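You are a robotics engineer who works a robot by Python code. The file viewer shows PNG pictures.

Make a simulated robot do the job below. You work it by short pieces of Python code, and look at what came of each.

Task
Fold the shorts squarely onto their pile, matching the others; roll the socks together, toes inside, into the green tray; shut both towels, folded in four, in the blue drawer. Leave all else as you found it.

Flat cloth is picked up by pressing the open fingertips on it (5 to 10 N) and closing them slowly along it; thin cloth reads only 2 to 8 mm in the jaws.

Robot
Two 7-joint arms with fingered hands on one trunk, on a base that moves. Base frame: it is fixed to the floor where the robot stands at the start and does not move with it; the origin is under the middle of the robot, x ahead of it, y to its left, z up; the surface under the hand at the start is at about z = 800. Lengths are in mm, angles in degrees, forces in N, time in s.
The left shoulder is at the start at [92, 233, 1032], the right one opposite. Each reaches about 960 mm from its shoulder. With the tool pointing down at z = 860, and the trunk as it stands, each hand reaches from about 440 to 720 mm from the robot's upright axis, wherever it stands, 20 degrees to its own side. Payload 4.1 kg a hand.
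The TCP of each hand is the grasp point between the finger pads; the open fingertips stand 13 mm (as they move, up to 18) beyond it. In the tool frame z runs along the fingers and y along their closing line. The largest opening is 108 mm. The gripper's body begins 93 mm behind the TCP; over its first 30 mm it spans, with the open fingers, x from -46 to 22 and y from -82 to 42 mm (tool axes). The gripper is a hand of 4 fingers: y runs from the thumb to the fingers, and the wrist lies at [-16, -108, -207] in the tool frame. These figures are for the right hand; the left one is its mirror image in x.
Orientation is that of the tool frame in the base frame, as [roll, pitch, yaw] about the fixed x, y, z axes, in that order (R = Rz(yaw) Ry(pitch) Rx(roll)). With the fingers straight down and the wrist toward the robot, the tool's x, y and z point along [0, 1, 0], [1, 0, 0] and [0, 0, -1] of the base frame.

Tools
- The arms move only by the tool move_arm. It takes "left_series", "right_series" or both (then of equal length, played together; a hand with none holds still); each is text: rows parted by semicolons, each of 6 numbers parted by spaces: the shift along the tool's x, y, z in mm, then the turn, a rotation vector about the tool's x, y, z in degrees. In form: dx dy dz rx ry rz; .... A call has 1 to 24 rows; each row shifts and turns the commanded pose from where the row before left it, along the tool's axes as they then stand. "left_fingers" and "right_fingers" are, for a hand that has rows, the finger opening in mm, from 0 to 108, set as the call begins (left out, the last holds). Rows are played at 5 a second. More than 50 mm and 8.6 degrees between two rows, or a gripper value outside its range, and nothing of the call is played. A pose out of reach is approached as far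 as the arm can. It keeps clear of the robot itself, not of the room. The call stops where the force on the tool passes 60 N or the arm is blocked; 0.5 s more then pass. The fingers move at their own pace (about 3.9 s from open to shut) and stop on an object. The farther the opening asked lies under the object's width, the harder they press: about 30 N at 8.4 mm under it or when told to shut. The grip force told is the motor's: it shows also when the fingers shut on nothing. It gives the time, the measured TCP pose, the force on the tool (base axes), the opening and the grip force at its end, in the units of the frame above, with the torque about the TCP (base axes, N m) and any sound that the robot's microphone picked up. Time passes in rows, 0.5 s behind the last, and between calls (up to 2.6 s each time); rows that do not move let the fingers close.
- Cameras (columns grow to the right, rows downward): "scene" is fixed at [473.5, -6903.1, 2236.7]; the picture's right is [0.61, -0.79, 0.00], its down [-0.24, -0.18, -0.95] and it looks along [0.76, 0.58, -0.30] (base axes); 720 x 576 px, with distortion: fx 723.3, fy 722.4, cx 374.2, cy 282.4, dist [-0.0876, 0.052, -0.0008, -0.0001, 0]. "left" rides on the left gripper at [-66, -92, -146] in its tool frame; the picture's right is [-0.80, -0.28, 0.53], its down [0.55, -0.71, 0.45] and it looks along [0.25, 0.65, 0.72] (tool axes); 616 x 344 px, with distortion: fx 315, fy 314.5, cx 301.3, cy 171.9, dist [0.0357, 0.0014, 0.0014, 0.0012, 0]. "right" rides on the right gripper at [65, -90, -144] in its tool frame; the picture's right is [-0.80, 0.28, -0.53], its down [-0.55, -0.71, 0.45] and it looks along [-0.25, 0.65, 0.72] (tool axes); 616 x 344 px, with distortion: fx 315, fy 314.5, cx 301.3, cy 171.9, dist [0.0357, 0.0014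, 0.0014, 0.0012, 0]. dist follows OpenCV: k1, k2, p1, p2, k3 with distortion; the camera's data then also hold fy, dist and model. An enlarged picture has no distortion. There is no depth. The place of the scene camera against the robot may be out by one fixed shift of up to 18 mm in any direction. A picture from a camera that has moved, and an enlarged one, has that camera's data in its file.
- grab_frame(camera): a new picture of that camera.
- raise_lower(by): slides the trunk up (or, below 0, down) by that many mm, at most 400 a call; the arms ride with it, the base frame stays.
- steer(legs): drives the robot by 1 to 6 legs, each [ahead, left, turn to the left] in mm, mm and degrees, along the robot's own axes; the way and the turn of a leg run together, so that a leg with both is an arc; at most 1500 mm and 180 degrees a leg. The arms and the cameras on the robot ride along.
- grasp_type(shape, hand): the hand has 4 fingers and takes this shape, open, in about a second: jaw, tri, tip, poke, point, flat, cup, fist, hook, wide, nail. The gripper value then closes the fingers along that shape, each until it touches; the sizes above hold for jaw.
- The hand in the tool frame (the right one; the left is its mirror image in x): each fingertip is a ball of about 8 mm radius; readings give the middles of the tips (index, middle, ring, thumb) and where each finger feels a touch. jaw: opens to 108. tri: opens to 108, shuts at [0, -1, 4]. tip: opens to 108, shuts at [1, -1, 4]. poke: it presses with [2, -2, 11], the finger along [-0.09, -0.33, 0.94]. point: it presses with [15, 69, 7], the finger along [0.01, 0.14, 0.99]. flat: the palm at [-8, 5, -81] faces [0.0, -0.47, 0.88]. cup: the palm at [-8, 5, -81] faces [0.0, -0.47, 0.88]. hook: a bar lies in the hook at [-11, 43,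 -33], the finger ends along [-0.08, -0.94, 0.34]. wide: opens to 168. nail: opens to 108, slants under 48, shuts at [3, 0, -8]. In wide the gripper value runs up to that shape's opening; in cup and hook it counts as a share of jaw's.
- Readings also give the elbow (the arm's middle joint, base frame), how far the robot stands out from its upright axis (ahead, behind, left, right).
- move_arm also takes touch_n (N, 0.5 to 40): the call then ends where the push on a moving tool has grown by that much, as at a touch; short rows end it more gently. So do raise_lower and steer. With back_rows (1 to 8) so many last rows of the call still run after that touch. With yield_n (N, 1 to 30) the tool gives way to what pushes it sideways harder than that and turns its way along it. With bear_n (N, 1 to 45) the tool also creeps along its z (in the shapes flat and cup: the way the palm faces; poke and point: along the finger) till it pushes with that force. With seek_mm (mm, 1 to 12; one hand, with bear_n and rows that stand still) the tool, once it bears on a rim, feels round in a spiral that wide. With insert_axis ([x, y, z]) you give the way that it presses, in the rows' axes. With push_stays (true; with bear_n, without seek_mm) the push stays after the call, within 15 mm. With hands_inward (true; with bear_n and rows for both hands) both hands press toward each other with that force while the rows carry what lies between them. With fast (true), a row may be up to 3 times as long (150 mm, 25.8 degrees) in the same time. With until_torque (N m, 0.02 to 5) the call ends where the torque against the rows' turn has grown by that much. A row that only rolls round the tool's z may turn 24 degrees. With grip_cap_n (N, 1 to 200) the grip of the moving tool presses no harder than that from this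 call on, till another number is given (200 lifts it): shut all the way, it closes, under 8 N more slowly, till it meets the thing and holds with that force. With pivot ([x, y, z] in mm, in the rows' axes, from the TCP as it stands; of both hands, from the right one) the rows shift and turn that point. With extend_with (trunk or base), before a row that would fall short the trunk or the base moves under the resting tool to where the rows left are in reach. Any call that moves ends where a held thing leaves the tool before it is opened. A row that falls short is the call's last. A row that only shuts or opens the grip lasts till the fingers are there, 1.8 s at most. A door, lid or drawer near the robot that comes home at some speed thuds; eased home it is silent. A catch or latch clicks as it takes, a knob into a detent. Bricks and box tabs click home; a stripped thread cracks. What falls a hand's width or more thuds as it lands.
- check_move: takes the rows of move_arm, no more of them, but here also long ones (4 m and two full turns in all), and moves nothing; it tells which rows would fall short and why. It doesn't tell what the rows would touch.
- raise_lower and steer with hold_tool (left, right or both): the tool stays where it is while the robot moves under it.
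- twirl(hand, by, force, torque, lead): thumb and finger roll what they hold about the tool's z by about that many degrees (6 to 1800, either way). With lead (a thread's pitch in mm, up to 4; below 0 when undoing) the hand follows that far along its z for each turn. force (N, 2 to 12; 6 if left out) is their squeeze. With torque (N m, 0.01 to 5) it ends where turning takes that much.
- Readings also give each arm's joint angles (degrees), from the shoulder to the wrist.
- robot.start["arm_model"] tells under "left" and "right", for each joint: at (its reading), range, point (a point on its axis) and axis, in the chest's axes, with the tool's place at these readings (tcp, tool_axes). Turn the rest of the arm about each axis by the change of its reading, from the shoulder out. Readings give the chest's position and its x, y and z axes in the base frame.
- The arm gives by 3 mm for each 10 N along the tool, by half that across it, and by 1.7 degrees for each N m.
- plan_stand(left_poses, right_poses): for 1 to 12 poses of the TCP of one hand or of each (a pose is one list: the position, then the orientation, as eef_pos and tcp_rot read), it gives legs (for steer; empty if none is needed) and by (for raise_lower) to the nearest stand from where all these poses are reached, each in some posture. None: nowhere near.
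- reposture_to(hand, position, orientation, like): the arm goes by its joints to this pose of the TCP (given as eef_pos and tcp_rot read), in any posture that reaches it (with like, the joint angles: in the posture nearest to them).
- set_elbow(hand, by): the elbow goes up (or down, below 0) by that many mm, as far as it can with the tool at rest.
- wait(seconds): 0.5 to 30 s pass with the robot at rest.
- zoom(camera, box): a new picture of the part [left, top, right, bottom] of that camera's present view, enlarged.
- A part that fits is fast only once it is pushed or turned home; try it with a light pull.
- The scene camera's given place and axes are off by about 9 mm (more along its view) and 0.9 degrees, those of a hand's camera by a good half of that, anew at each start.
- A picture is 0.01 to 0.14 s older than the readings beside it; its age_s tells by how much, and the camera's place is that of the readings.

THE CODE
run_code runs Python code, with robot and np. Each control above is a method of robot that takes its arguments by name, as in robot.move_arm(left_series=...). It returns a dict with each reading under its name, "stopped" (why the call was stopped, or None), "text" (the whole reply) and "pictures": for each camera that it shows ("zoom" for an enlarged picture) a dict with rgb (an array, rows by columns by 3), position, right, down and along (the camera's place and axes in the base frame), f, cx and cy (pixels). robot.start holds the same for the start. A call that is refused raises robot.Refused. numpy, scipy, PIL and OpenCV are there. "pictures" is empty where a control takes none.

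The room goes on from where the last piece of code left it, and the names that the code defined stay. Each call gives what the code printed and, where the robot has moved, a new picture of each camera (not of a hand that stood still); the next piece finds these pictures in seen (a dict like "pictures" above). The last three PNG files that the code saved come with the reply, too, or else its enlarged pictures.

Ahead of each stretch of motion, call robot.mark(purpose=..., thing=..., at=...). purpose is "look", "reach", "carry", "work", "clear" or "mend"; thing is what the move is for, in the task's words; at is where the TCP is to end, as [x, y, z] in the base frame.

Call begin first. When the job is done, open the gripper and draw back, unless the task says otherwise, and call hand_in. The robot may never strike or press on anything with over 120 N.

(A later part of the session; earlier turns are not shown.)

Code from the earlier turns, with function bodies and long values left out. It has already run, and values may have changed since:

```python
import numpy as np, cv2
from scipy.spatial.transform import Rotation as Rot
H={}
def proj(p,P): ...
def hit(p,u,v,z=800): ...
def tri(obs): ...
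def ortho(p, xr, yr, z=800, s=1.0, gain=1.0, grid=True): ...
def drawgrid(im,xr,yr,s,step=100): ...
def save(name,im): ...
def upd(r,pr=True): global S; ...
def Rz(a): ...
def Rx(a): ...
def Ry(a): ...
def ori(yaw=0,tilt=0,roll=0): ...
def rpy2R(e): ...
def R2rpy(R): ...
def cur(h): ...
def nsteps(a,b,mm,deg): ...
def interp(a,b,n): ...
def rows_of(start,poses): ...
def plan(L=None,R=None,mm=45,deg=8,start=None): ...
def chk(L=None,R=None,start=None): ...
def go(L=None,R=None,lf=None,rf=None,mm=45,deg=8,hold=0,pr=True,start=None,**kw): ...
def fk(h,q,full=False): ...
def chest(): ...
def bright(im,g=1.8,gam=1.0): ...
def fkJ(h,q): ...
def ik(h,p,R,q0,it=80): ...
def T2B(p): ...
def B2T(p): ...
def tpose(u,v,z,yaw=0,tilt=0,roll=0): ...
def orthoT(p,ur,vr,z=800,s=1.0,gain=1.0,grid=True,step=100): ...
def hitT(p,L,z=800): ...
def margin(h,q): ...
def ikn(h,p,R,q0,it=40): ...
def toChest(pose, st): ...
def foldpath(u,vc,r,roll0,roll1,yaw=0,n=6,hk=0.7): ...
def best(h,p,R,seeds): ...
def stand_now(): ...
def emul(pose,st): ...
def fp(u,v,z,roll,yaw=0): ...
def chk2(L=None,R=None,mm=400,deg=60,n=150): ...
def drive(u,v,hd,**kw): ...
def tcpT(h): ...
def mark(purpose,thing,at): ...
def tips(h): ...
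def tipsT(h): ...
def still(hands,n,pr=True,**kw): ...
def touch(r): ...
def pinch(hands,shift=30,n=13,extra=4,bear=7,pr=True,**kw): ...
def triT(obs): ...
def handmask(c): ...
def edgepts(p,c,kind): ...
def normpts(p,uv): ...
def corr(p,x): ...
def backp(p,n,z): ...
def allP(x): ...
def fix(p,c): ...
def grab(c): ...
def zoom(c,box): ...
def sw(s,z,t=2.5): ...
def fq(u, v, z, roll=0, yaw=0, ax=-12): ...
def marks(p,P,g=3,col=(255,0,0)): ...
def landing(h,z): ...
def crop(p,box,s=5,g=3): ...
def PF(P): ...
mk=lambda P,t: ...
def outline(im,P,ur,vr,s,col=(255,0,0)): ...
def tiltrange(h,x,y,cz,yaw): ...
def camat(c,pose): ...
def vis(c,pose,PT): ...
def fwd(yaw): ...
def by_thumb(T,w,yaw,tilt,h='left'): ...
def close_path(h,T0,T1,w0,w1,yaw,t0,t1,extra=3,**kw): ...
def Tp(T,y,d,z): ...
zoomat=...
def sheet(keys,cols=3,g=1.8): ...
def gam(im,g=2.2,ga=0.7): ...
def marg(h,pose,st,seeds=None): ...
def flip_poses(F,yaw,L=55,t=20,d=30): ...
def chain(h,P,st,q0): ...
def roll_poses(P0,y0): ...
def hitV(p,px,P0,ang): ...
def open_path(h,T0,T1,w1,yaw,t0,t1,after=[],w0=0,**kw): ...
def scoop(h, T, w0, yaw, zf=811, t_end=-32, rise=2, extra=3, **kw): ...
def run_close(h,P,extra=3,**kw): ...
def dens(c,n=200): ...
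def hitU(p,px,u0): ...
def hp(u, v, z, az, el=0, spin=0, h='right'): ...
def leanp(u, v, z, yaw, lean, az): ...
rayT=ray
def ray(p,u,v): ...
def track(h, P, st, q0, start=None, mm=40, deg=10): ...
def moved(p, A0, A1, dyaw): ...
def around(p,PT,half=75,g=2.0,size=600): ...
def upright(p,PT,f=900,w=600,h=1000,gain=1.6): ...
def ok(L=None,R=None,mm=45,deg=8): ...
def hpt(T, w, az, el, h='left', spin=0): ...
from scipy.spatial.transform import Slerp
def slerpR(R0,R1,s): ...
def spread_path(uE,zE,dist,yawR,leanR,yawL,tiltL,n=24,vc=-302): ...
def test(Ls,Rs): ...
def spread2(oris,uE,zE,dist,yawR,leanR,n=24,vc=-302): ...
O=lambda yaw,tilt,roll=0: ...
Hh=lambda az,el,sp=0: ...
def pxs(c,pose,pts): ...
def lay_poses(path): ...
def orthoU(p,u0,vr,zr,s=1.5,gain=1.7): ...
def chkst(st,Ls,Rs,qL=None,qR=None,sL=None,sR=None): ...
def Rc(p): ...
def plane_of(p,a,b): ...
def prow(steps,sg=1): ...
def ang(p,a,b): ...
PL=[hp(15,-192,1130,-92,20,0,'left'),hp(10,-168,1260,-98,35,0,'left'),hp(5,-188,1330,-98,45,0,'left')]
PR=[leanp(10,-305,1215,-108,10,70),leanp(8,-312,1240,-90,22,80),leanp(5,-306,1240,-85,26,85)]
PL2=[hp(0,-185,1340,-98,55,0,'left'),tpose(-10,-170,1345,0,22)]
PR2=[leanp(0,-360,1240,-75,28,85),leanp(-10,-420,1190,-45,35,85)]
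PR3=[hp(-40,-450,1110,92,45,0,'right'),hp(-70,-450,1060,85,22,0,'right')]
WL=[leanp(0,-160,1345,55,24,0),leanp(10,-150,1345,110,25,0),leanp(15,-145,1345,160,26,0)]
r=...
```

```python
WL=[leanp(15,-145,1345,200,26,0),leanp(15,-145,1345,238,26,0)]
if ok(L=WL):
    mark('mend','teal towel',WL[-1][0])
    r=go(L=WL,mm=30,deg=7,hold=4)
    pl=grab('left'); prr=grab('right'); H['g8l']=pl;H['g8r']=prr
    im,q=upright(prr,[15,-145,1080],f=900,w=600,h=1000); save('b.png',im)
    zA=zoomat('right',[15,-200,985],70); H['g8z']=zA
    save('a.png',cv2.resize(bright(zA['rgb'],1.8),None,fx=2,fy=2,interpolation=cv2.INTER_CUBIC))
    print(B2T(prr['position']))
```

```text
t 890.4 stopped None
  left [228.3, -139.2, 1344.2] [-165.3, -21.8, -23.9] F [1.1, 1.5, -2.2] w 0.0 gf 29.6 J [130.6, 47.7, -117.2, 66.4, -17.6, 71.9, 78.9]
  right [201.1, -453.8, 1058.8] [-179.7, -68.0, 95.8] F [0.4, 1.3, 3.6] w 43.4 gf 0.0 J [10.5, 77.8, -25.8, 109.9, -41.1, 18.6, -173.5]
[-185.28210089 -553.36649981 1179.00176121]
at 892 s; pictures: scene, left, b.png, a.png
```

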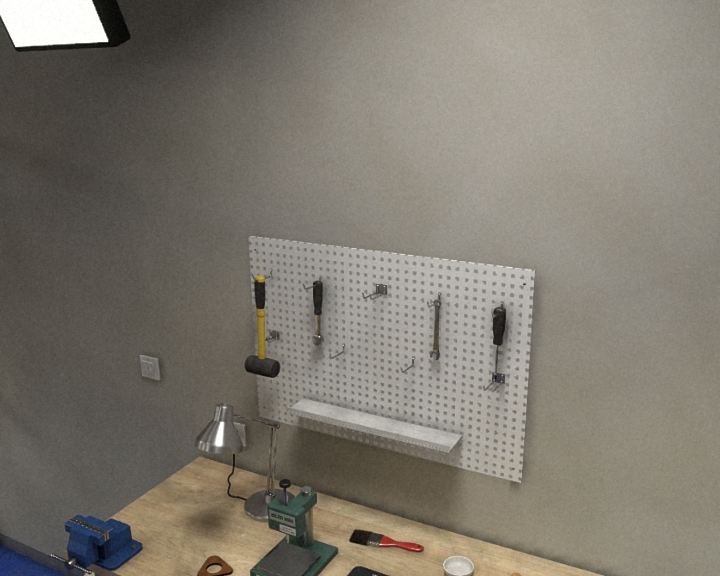

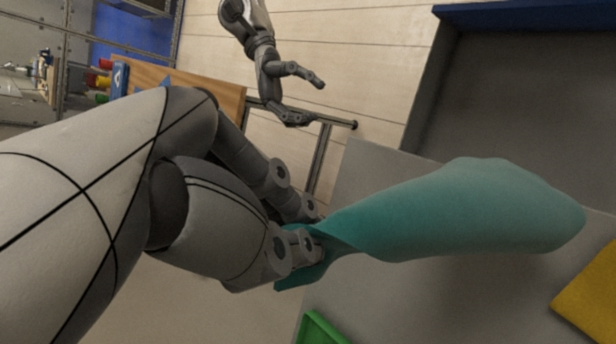

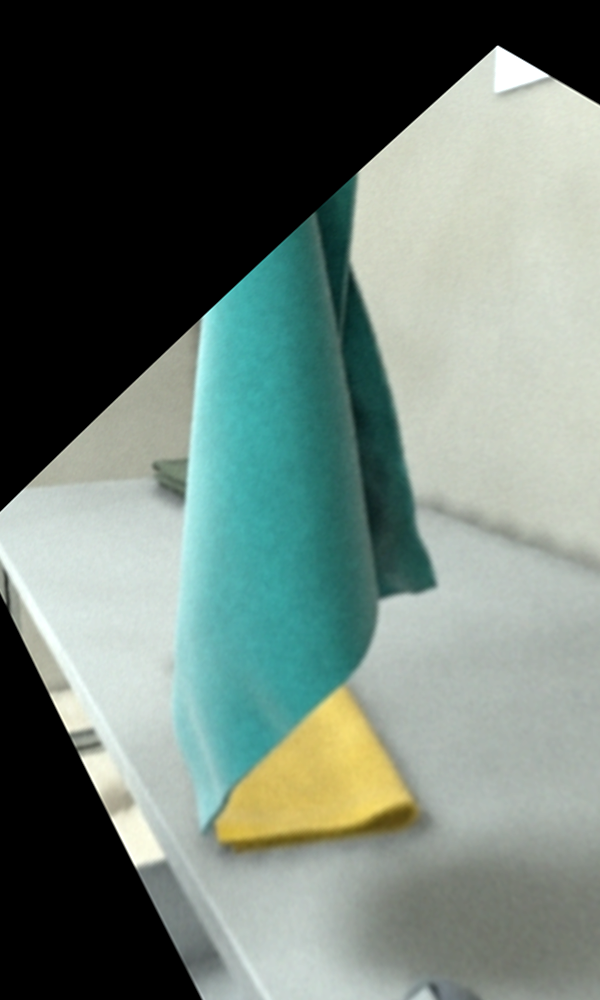

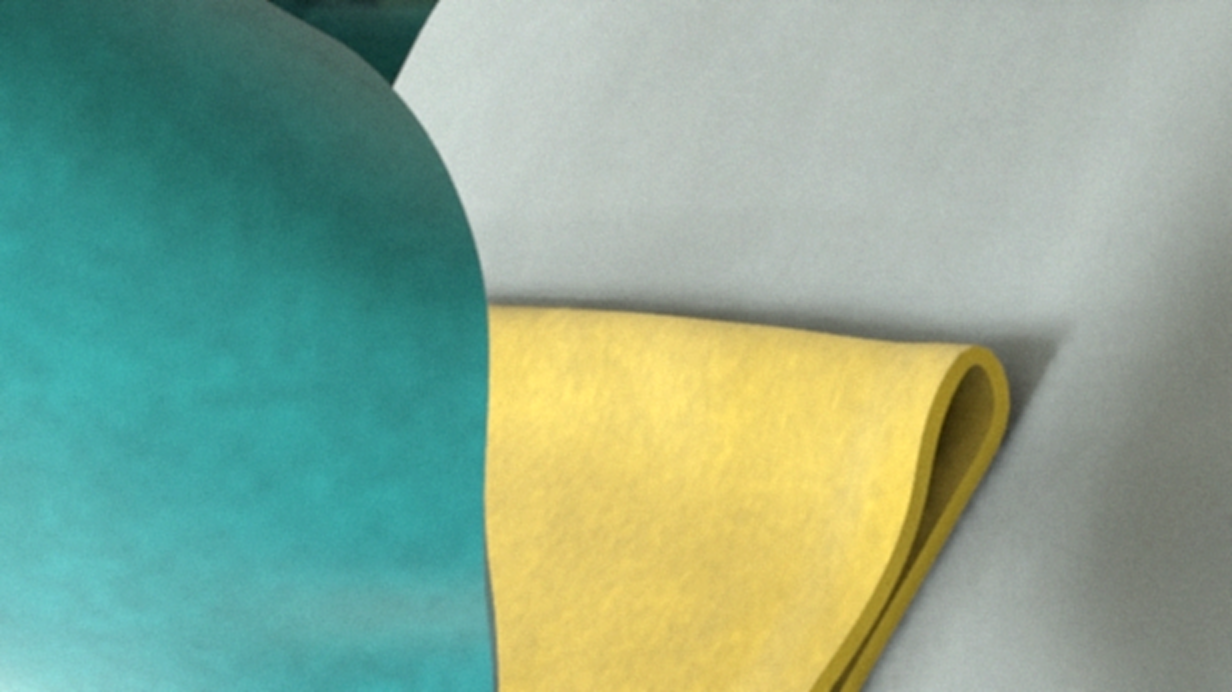

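```python
WL=[leanp(15,-145,1345,205,26,0)]
mark('mend','teal towel',WL[-1][0])
r=go(L=WL,mm=30,deg=5,hold=4)
pl=grab('left'); prr=grab('right'); H['g9l']=pl;H['g9r']=prr
im,q=upright(prr,[15,-145,1080],f=900,w=600,h=1000); save('b.png',im)
zA=zoomat('right',[15,-170,1010],80); H['g9z']=zA
save('a.png',cv2.resize(bright(zA['rgb'],1.8),None,fx=2,fy=2,interpolation=cv2.INTER_CUBIC))
```

```text
t 895.9 stopped None
  left [228.5, -139.3, 1345.6] [-156.3, -10.6, -56.0] F [-0.2, -1.0, -0.1] w 0.0 gf 30.1 J [129.2, 36.6, -118.1, 49.0, -21.4, 96.8, 51.8]
  right [201.0, -453.7, 1058.9] [-179.7, -68.0, 95.8] F [1.2, 2.2, 3.0] w 43.4 gf 0.0 J [10.5, 77.8, -25.8, 109.9, -41.2, 18.5, -173.5]
at 896 s; pictures: scene, left, b.png, a.png
```

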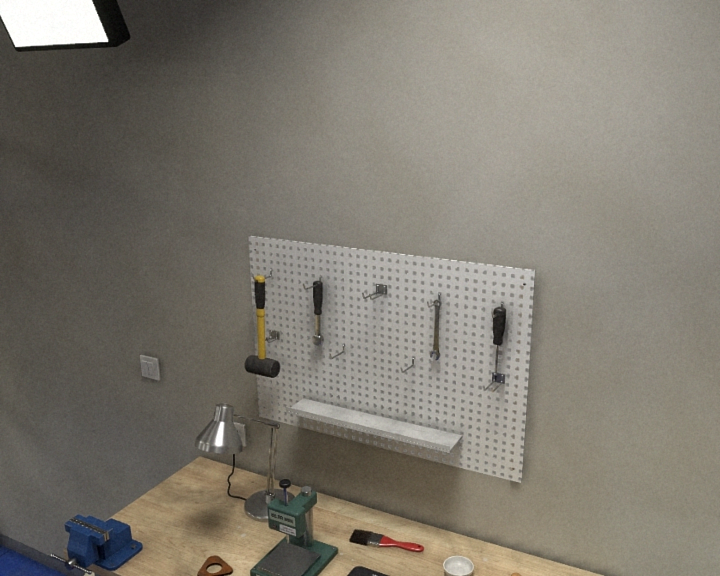

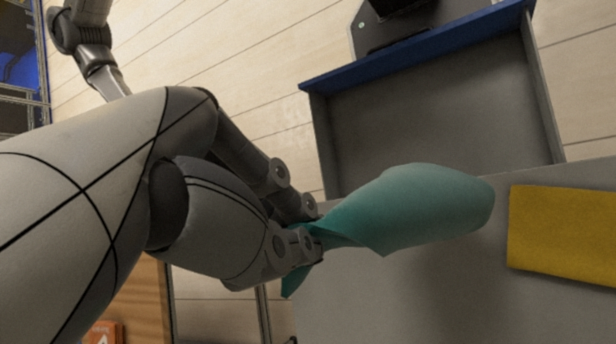

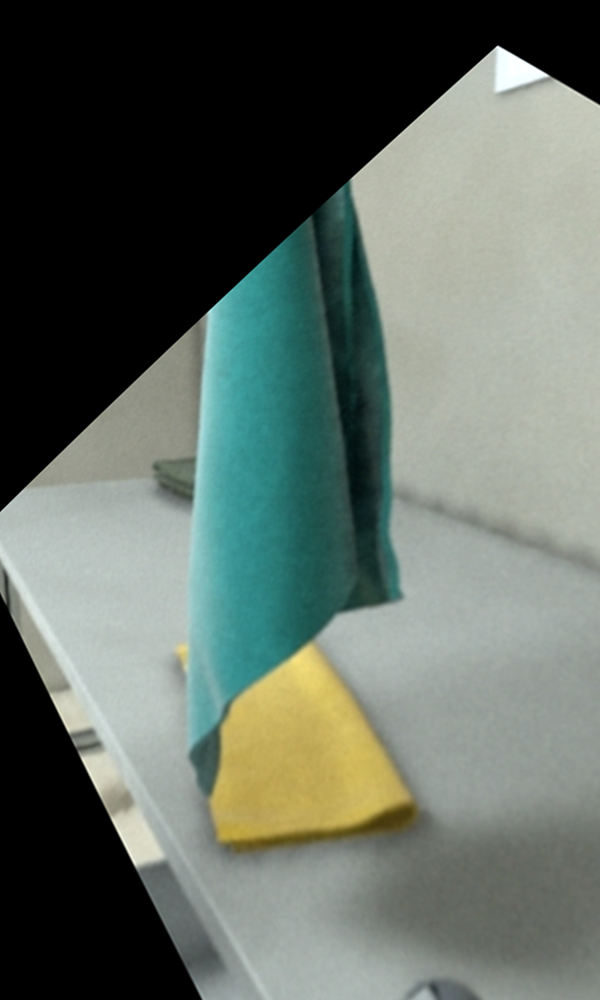

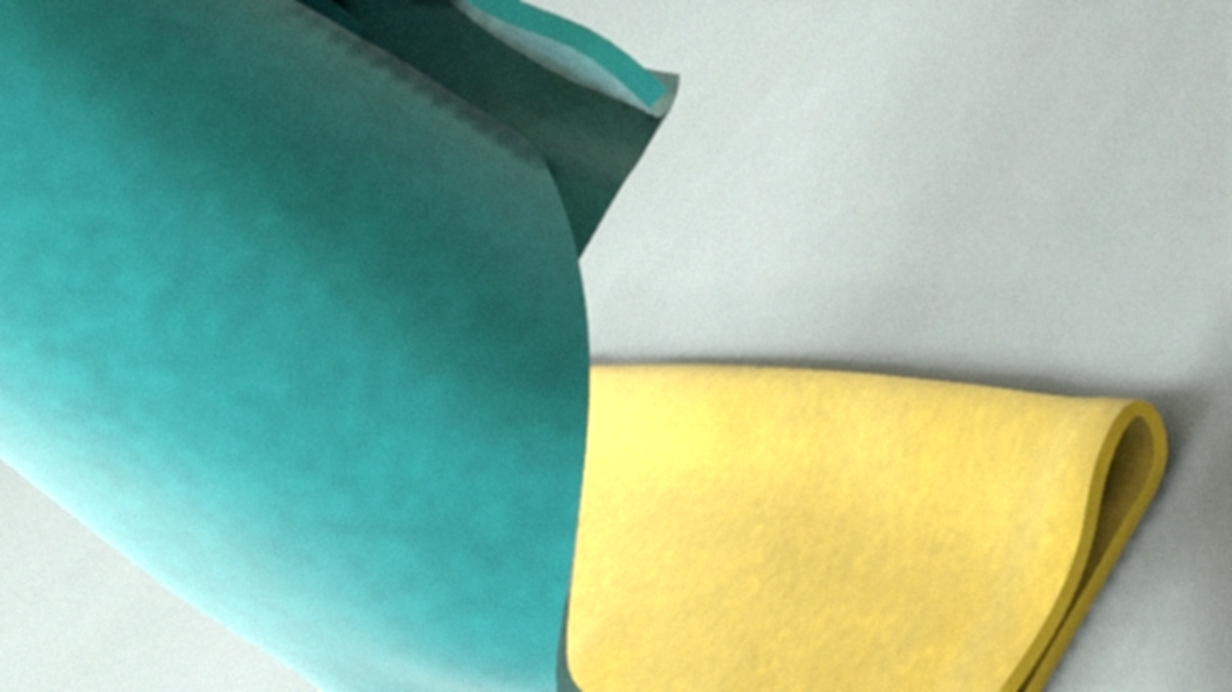

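```python
zl=zoom('left',[290,160,500,278]); H['g9zl']=zl
zA=zoom('right',[180,170,270,221]); H['g9z2']=zA
print(B2T(pl['position']))
o,d=rayT(H['g9z'],(668/2,92/2))
im=cv2.resize(bright(zl['rgb'],1.8),None,fx=2,fy=2,interpolation=cv2.INTER_CUBIC)
for t in range(440,580,20):
    P=o+d*t; uv=proj(zl,T2B(P))[0]*2; cv2.circle(im,(int(uv[0]),int(uv[1])),4,(255,0,0),-1); cv2.putText(im,str(t),(int(uv[0])+5,int(uv[1])),0,0.5,(255,0,0),1); print(t,P.round(0))
save('a.png',im); save('b.png',cv2.resize(bright(zA['rgb'],1.8),None,fx=2,fy=2,interpolation=cv2.INTER_CUBIC))
```

```text
[ 1.03292609e+00 -4.56600135e+01  1.50155120e+03]
440 [  40. -202. 1039.]
460 [  50. -186. 1033.]
480 [  60. -170. 1027.]
500 [  70. -154. 1020.]
520 [  81. -138. 1014.]
540 [  91. -122. 1008.]
560 [ 101. -106. 1001.]
at 896 s; pictures: a.png, b.png
```

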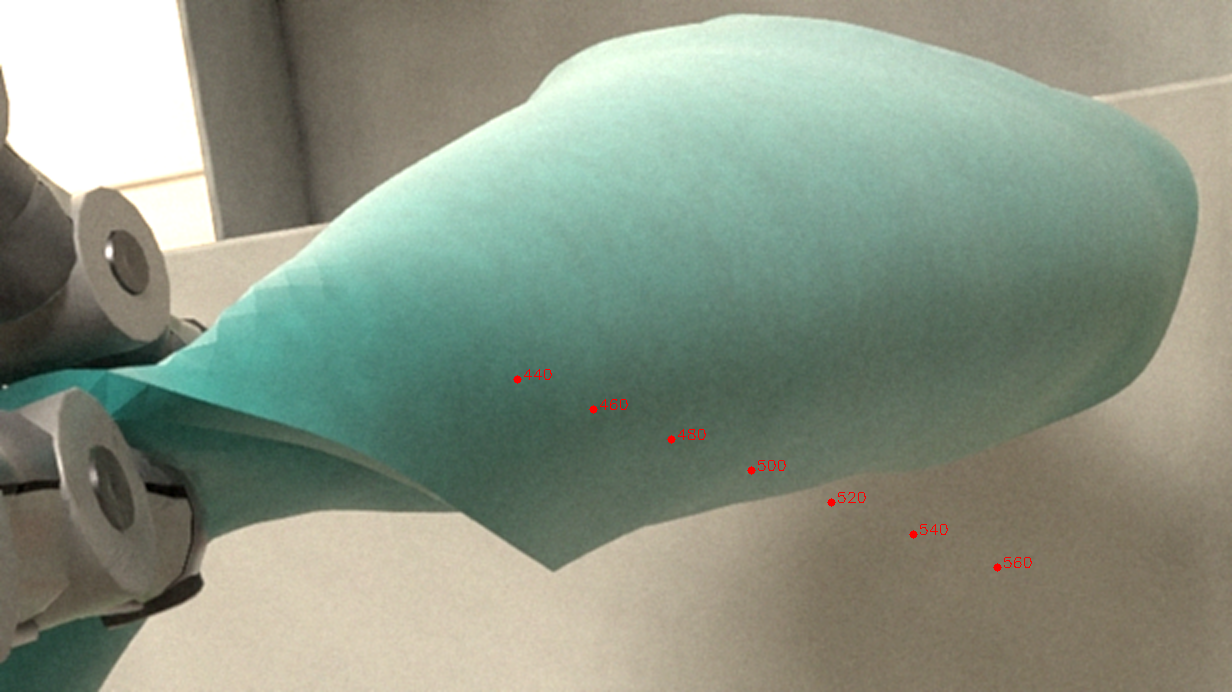

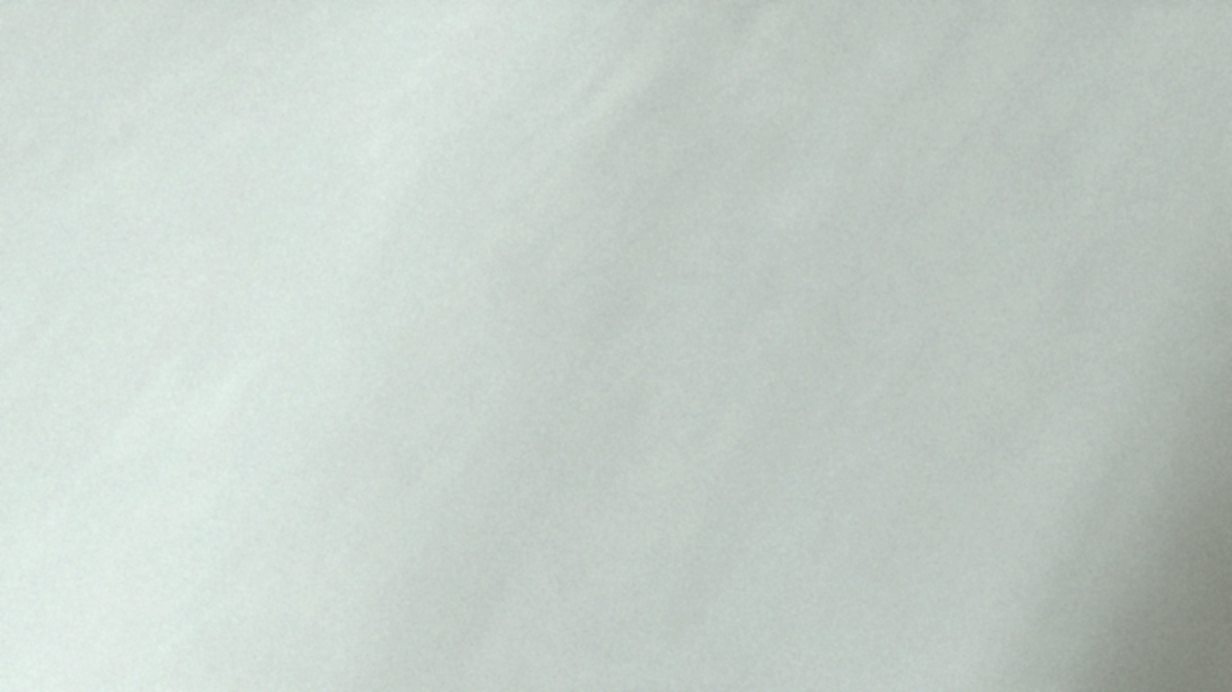

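```python
C=np.array([65,-162,1023.])
P=[hp(10,-360,1050,93,15,0,'right'),hp(72,-275,1045,100,8,0,'right')]
print(pxs('right',P[-1],[C]),ok(R=P+[hp(65,-150,1040,100,8,0,'right')]))
mark('mend','teal towel',P[-1][0])
r=go(R=P,mm=28,deg=6,hold=2)
prr=grab('right'); H['g10r']=prr
zB=zoomat('right',C+[0,0,5],90); H['g10z']=zB
im=cv2.resize(bright(zB['rgb'],1.8),None,fx=2,fy=2,interpolation=cv2.INTER_CUBIC)
o,d=rayT(H['g9z'],(668/2,92/2))
for t in range(440,580,20):
    Pp=o+d*t; uv=proj(zB,T2B(Pp))[0]*2; cv2.circle(im,(int(uv[0]),int(uv[1])),3,(255,0,0),-1); cv2.putText(im,str(t),(int(uv[0])+5,int(uv[1])),0,0.5,(255,0,0),1)
save('a.png',im)
im,q=upright(prr,[40,-150,1060],f=700,w=700,h=900); save('b.png',im); print(B2T(prr['position']))
```

```text
[(248, 257)] True
t 898.9 stopped None
  left [228.6, -139.0, 1345.6] [-156.3, -10.6, -56.2] F [1.6, -1.2, -0.6] w 0.0 gf 29.8 J [129.3, 36.7, -118.0, 49.3, -21.4, 96.7, 51.8]
  right [310.0, -256.3, 1045.6] [179.3, -82.2, 111.7] F [0.4, 1.0, 5.2] w 43.4 gf 0.0 J [37.0, 36.7, -27.9, 73.6, -55.8, 42.3, -172.1]
[  -5.7830291  -432.00896444 1133.76213424]
at 900 s; pictures: scene, right, a.png, b.png
```

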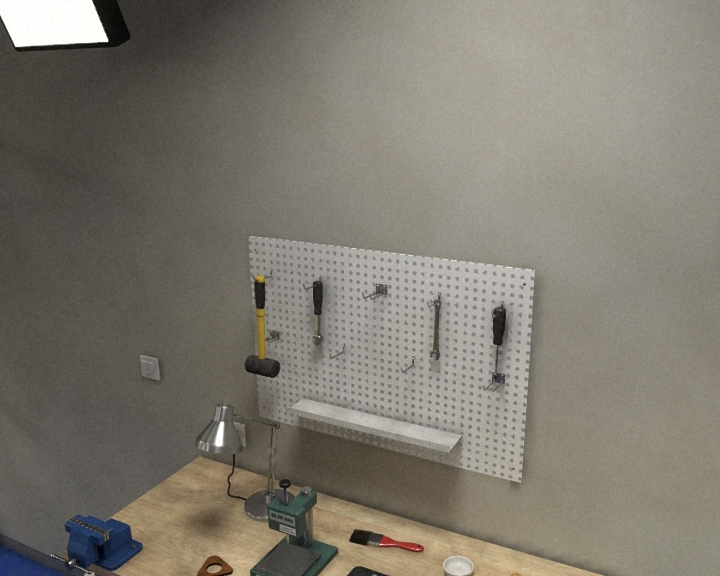

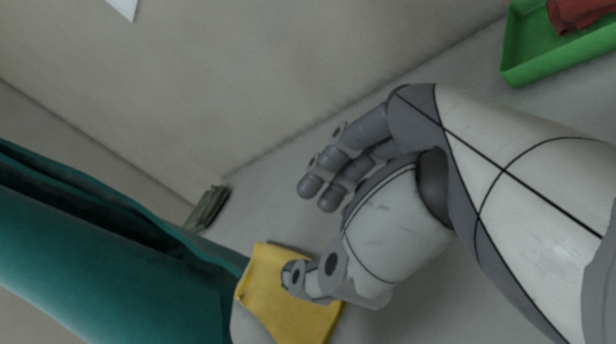

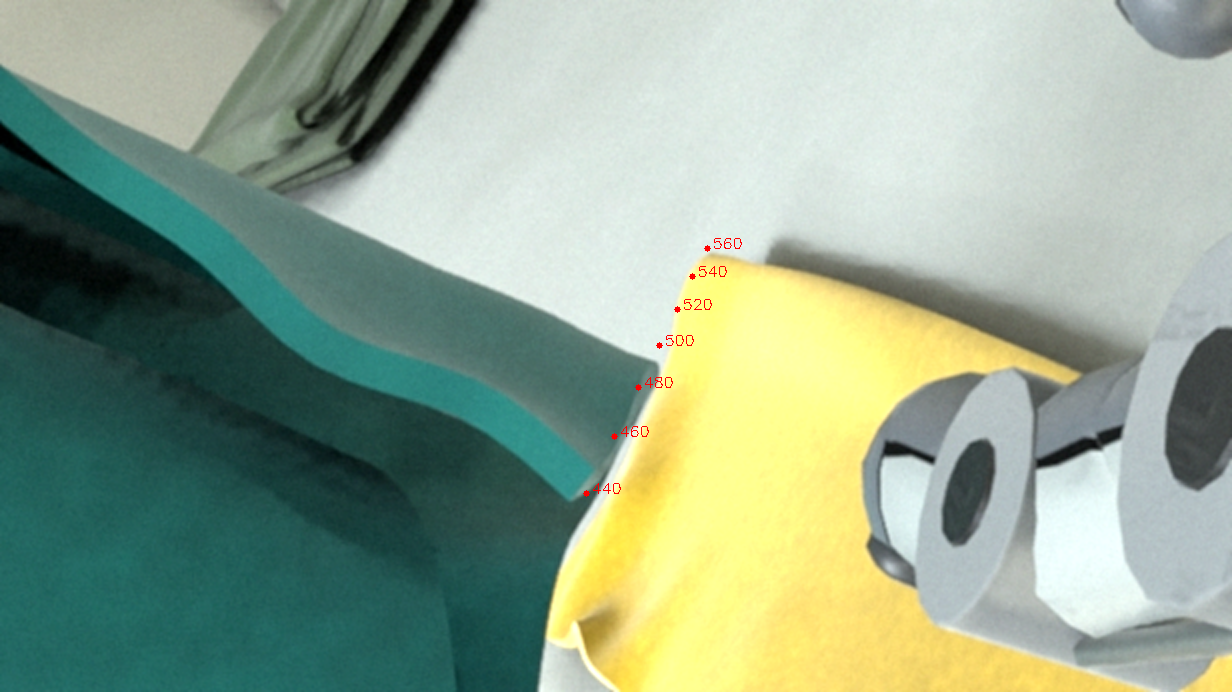

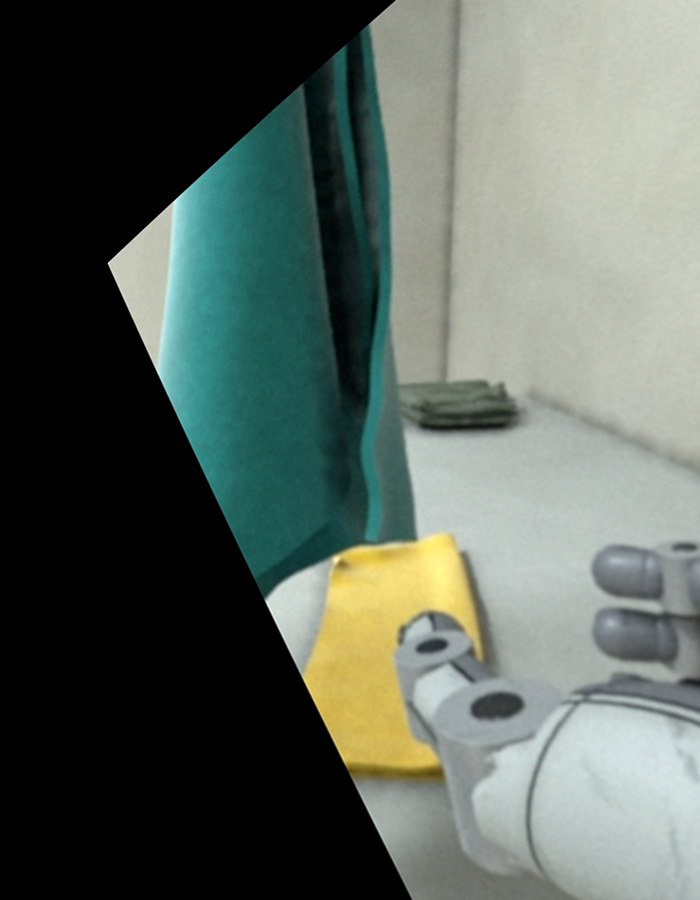

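```python
zA=H['g9z']
C=triT([(zA,657/2,98/2),(zB,582/2,488/2)])
triT([(zA,679/2,76/2),(zB,657/2,364/2)])
triT([(zA,585/2,40/2),(zB,480/2,400/2)])
dA=np.array([*fwd(60),0]); nT=np.array([*fwd(150),0])
for az in (85,92,98):
    T1=C-dA*30+nT*10+[0,0,20]; T2=C+dA*21+nT*10+[0,0,20]
    P1=hpt(T1,42,az,7,'right'); P2=hpt(T2,42,az,7,'right')
    print(az,B2T(P2[0]).round(0),ok(R=[P1,P2],mm=15),pxs('right',P1,[C]))
print(tipsT('right'))
```

```text
[  40.9 -196.6 1038.1] [array([0.4, 0.2]), array([-0.6, -0.4])]
[  63.6 -171.  1026.7] [array([0.8, 0.3]), array([-1. , -0.6])]
[  44.4 -190.6 1051.7] [array([0.8, 0.4]), array([-1.1, -0.7])]
85 [  71. -179. 1061.] True [(305, 259)]
92 [  72. -175. 1061.] True [(308, 255)]
98 [  72. -172. 1061.] True [(312, 252)]
[[  99.8 -264.7 1053.2]
 [ 101.1 -266.9 1035.9]
 [ 101.9 -273.7 1017.7]
 [  43.7 -277.4 1042.6]]
at 900 s; pictures: scene
```

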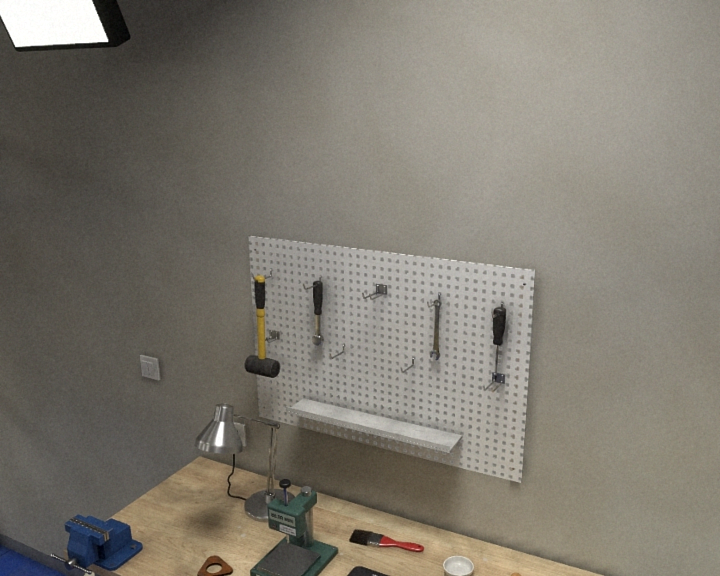

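```python
T1=np.array([22,-214,1058.]); T2=np.array([48,-171,1058.])
P1=hpt(T1,43,86,7,'right'); P2=hpt(T2,43,84,7,'right')
if ok(R=[P1,P2],mm=15):
    mark('mend','teal towel',P2[0])
    r=go(R=[P1,P2],mm=14,deg=5,hold=1)
    print(tipsT('right'))
    zC=zoomat('right',T2+[10,0,0],80); H['g11z']=zC
    im=cv2.resize(bright(zC['rgb'],2.0),None,fx=2,fy=2,interpolation=cv2.INTER_CUBIC)
    for Pp in (C,[44.4,-190.6,1051.7],[63.6,-171,1026.7]):
        uv=proj(zC,T2B(Pp))[0]*2; cv2.circle(im,(int(uv[0]),int(uv[1])),6,(255,0,0),-1)
    save('a.png',im)
```

```text
t 902.3 stopped None
  left [228.3, -139.0, 1345.8] [-156.3, -10.6, -56.2] F [1.4, -0.9, -0.3] w 0.0 gf 30.1 J [129.4, 36.7, -118.0, 49.2, -21.4, 96.8, 51.8]
  right [297.3, -160.5, 1058.7] [-180.0, -82.9, 94.9] F [0.1, 1.8, 6.0] w 43.4 gf 0.1 J [52.5, 46.4, -59.0, 86.7, -85.7, 0.0, -119.9]
[[ 107.5 -176.2 1066.4]
 [ 108.1 -178.5 1049. ]
 [ 107.  -185.  1030.7]
 [  50.  -172.7 1055.8]]
at 903 s; pictures: scene, right, a.png
```

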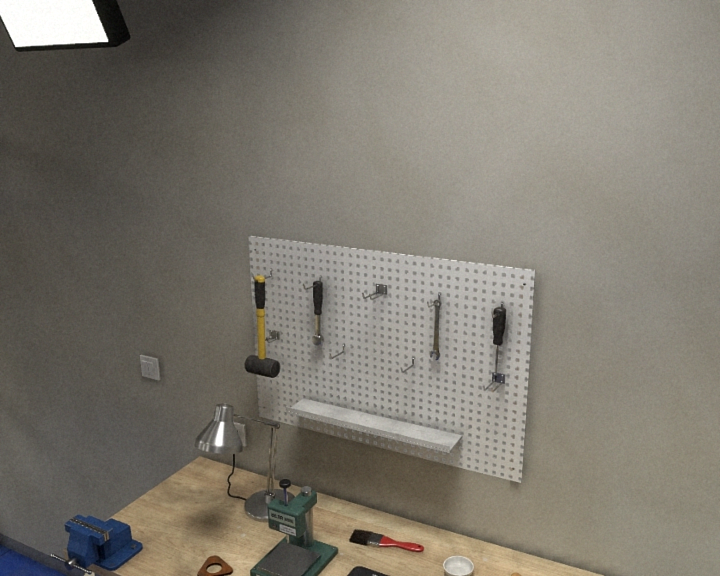

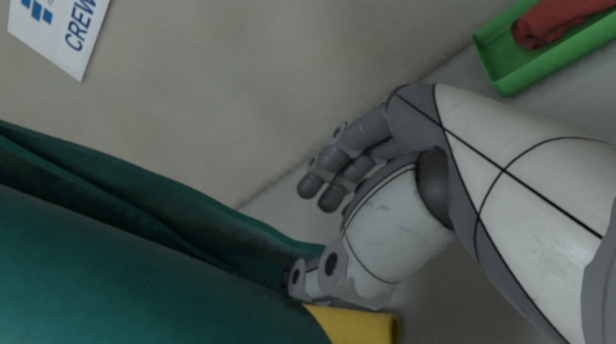

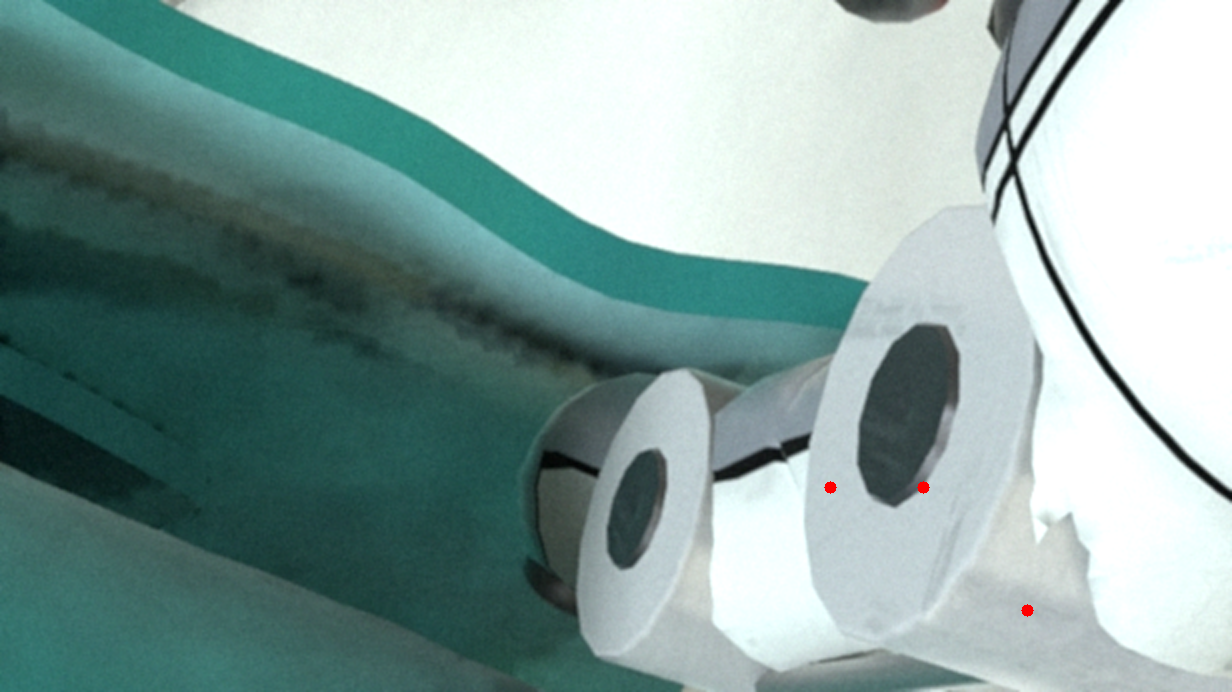

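```python
rows=['0 -2.1 0.2 0 0 0']*8+['0 0 0 0 0 0']*3
r=upd(robot.move_arm(right_series='; '.join(rows),right_fingers=0))
print(tipsT('right'),tcpT('left'),tcpT('right'))
z7=zoomat('right',tcpT('right'),80)
save('a.png',cv2.resize(bright(z7['rgb'],2.0),None,fx=2,fy=2,interpolation=cv2.INTER_CUBIC))
```

```text
t 906.8 stopped None
  left [228.4, -138.8, 1345.6] [-156.3, -10.6, -56.2] F [1.2, 0.1, -0.3] w 0.0 gf 29.7 J [129.3, 36.6, -118.0, 49.2, -21.4, 96.8, 51.8]
  right [278.6, -158.2, 1059.0] [180.0, -82.8, 94.8] F [1.4, 2.2, 4.2] w 0.0 gf 30.0 J [60.2, 50.7, -74.9, 91.5, -69.5, -12.1, -128.2]
[[  66.8 -167.7 1067.5]
 [  62.6 -168.9 1048.1]
 [  60.3 -176.4 1031.4]
 [  50.8 -167.7 1060.1]] [  15.1 -144.3 1345.6] [  60.7 -173.  1059. ]
at 908 s; pictures: scene, right, a.png
```

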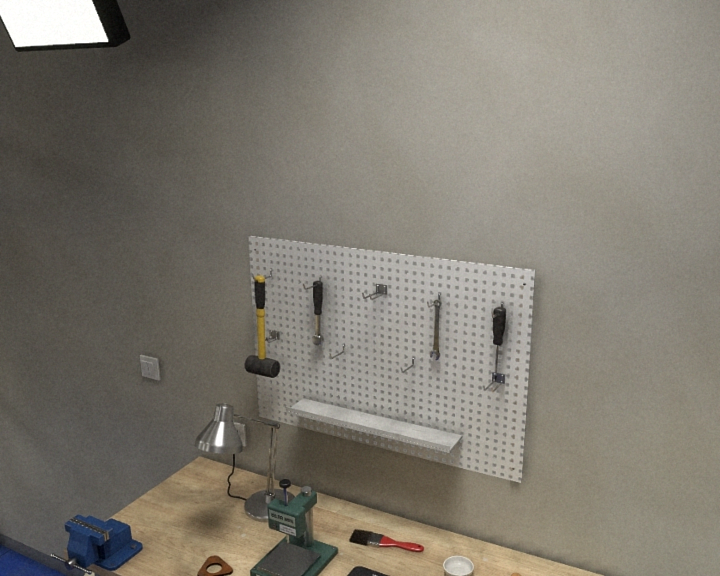

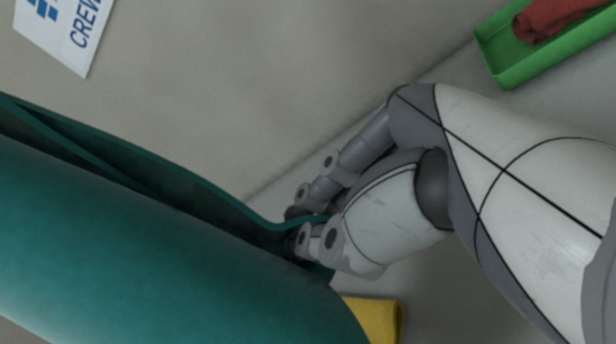

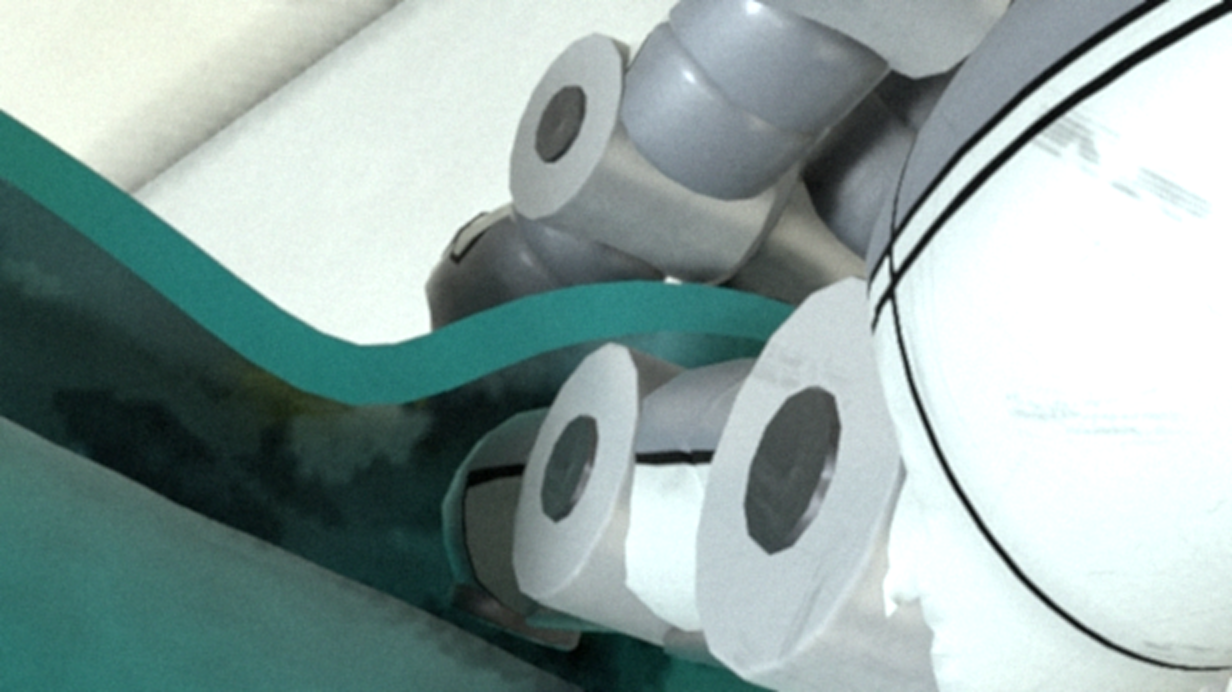

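```python
Lc0=cur('left'); Rc0=cur('right'); pl0=B2T(Lc0[0]); pr0=B2T(Rc0[0])
def spreadR(oris,uE,zE,dist,vc,n=28):
    Ls=[];Rs=[]; sl=Slerp(np.linspace(0,1,len(oris)+1),Rot.from_matrix([Rc0[1]]+oris))
    m0=(pl0+pr0)/2; mE=np.array([uE,vc,zE]); e0=(pl0-pr0); d0=np.linalg.norm(e0); e0/=d0; e1=np.array([0,1.,0])
    for i in range(1,n+1):
        s=i/n; w=np.arccos(e0@e1); e=(np.sin((1-s)*w)*e0+np.sin(s*w)*e1)/np.sin(w); dd=d0+(dist-d0)*s**2
        m=m0+(mE-m0)*s; pL=m+e*dd/2; pR=m-e*dd/2
        Rs.append((T2B(pR),sl(s).as_matrix())); Ls.append(leanp(*pL,205+(3-205)*s,26+(18-26)*s,0))
    return Ls,Rs
HR=lambda az,el: hp(0,0,0,az,el,0,'right')[1]
for uE,vc in ((-10,-270),(20,-270)):
    Ls,Rs=spreadR([HR(100,20),HR(98,55),O(-3,18)],uE,1185,332,vc)
    print(uE,vc,test(Ls[1::2],Rs[1::2]))
print([B2T(l[0]).round(0).tolist() for l in Ls[::4]],[B2T(l[0]).round(0).tolist() for l in Rs[::4]])
```

```text
-10 -270 every row is in reach
20 -270 every row is in reach
[[15.0, -141.0, 1344.0], [13.0, -127.0, 1335.0], [13.0, -114.0, 1320.0], [13.0, -105.0, 1299.0], [14.0, -98.0, 1275.0], [16.0, -96.0, 1245.0], [18.0, -98.0, 1212.0]] [[60.0, -185.0, 1059.0], [56.0, -230.0, 1064.0], [52.0, -274.0, 1074.0], [46.0, -316.0, 1089.0], [40.0, -355.0, 1109.0], [33.0, -389.0, 1133.0], [26.0, -418.0, 1162.0]]
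at 910 s; pictures: scene
```

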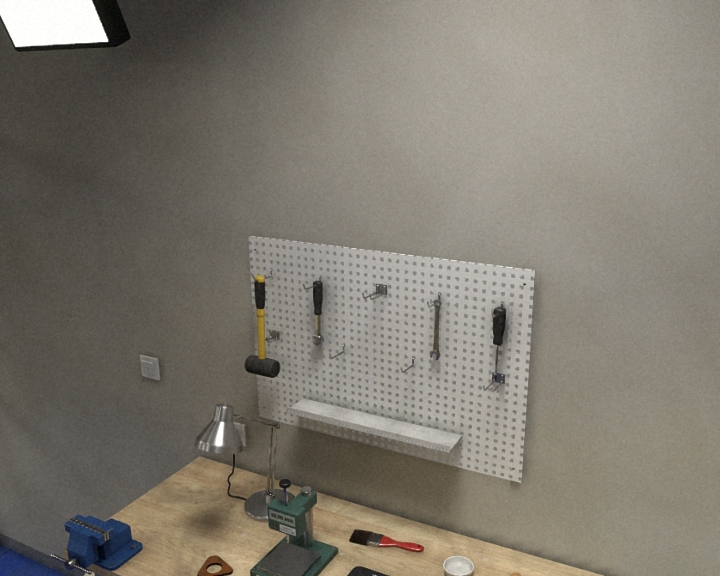

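```python
def spreadR(oris,uE,zE,dist,vc,n=30,yawE=-12,leanE=5):
    Ls=[];Rs=[]; sl=Slerp(np.linspace(0,1,len(oris)+1),Rot.from_matrix([Rc0[1]]+oris))
    m0=(pl0+pr0)/2; mE=np.array([uE,vc,zE]); e0=(pl0-pr0); d0=np.linalg.norm(e0); e0/=d0; e1=np.array([0,1.,0])
    for i in range(1,n+1):
        s=i/n; w=np.arccos(e0@e1); e=(np.sin((1-s)*w)*e0+np.sin(s*w)*e1)/np.sin(w); dd=d0+(dist-d0)*s**2
        m=m0+(mE-m0)*s; pL=m+e*dd/2; pR=m-e*dd/2
        Rs.append((T2B(pR),sl(s).as_matrix())); Ls.append(leanp(*pL,205+(yawE-205)*s,26+(leanE-26)*s**2,0))
    return Ls,Rs
Ls,Rs=spreadR([HR(100,20),HR(100,58),O(12,5)],-50,1150,332,-300)
t=test(Ls[1::2],Rs[1::2]); print(t)
if 'every row is in reach' in t:
    mark('mend','teal towel',Rs[-1][0])
    r=go(L=Ls,R=Rs,mm=49,deg=8.5,hold=2)
    print(tcpT('left'),tcpT('right'))
    pl=grab('left'); prr=grab('right'); H['h1l']=pl;H['h1r']=prr
    save('a.png',np.vstack([cv2.resize(bright(pl['rgb'],1.7),None,fx=2,fy=2,interpolation=cv2.INTER_CUBIC),cv2.resize(bright(prr['rgb'],1.6),None,fx=2,fy=2,interpolation=cv2.INTER_CUBIC)]))
```

```text
every row is in reach
t 914.2 stopped None
  left [184.9, -120.4, 1269.1] [179.9, 20.2, -169.7] F [-0.1, -0.7, -0.9] w 0.0 gf 30.2 J [139.2, 34.0, -117.7, 79.7, -69.3, 96.6, -31.5]
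  right [258.7, -343.6, 1080.3] [-179.9, -47.3, 110.9] F [0.7, 0.9, 2.9] w 0.0 gf 29.9 J [46.8, 65.2, -38.5, 94.4, -76.7, 45.4, -149.7]
t 918.9 stopped None
  left [163.7, -141.8, 1149.1] [174.8, -1.0, 89.2] F [0.8, -0.4, -2.1] w 0.0 gf 30.1 J [128.3, 52.9, -111.0, 109.7, -98.6, 49.6, -102.5]
  right [226.9, -466.7, 1150.2] [175.1, -0.4, 112.9] F [1.3, 0.6, 0.6] w 0.0 gf 30.4 J [65.5, 83.9, -42.9, 111.7, -100.1, 68.9, -144.8]
[ -48.9 -134.9 1149.1] [ -48.9 -465.9 1150.2]
at 920 s; pictures: scene, right, left, a.png
```

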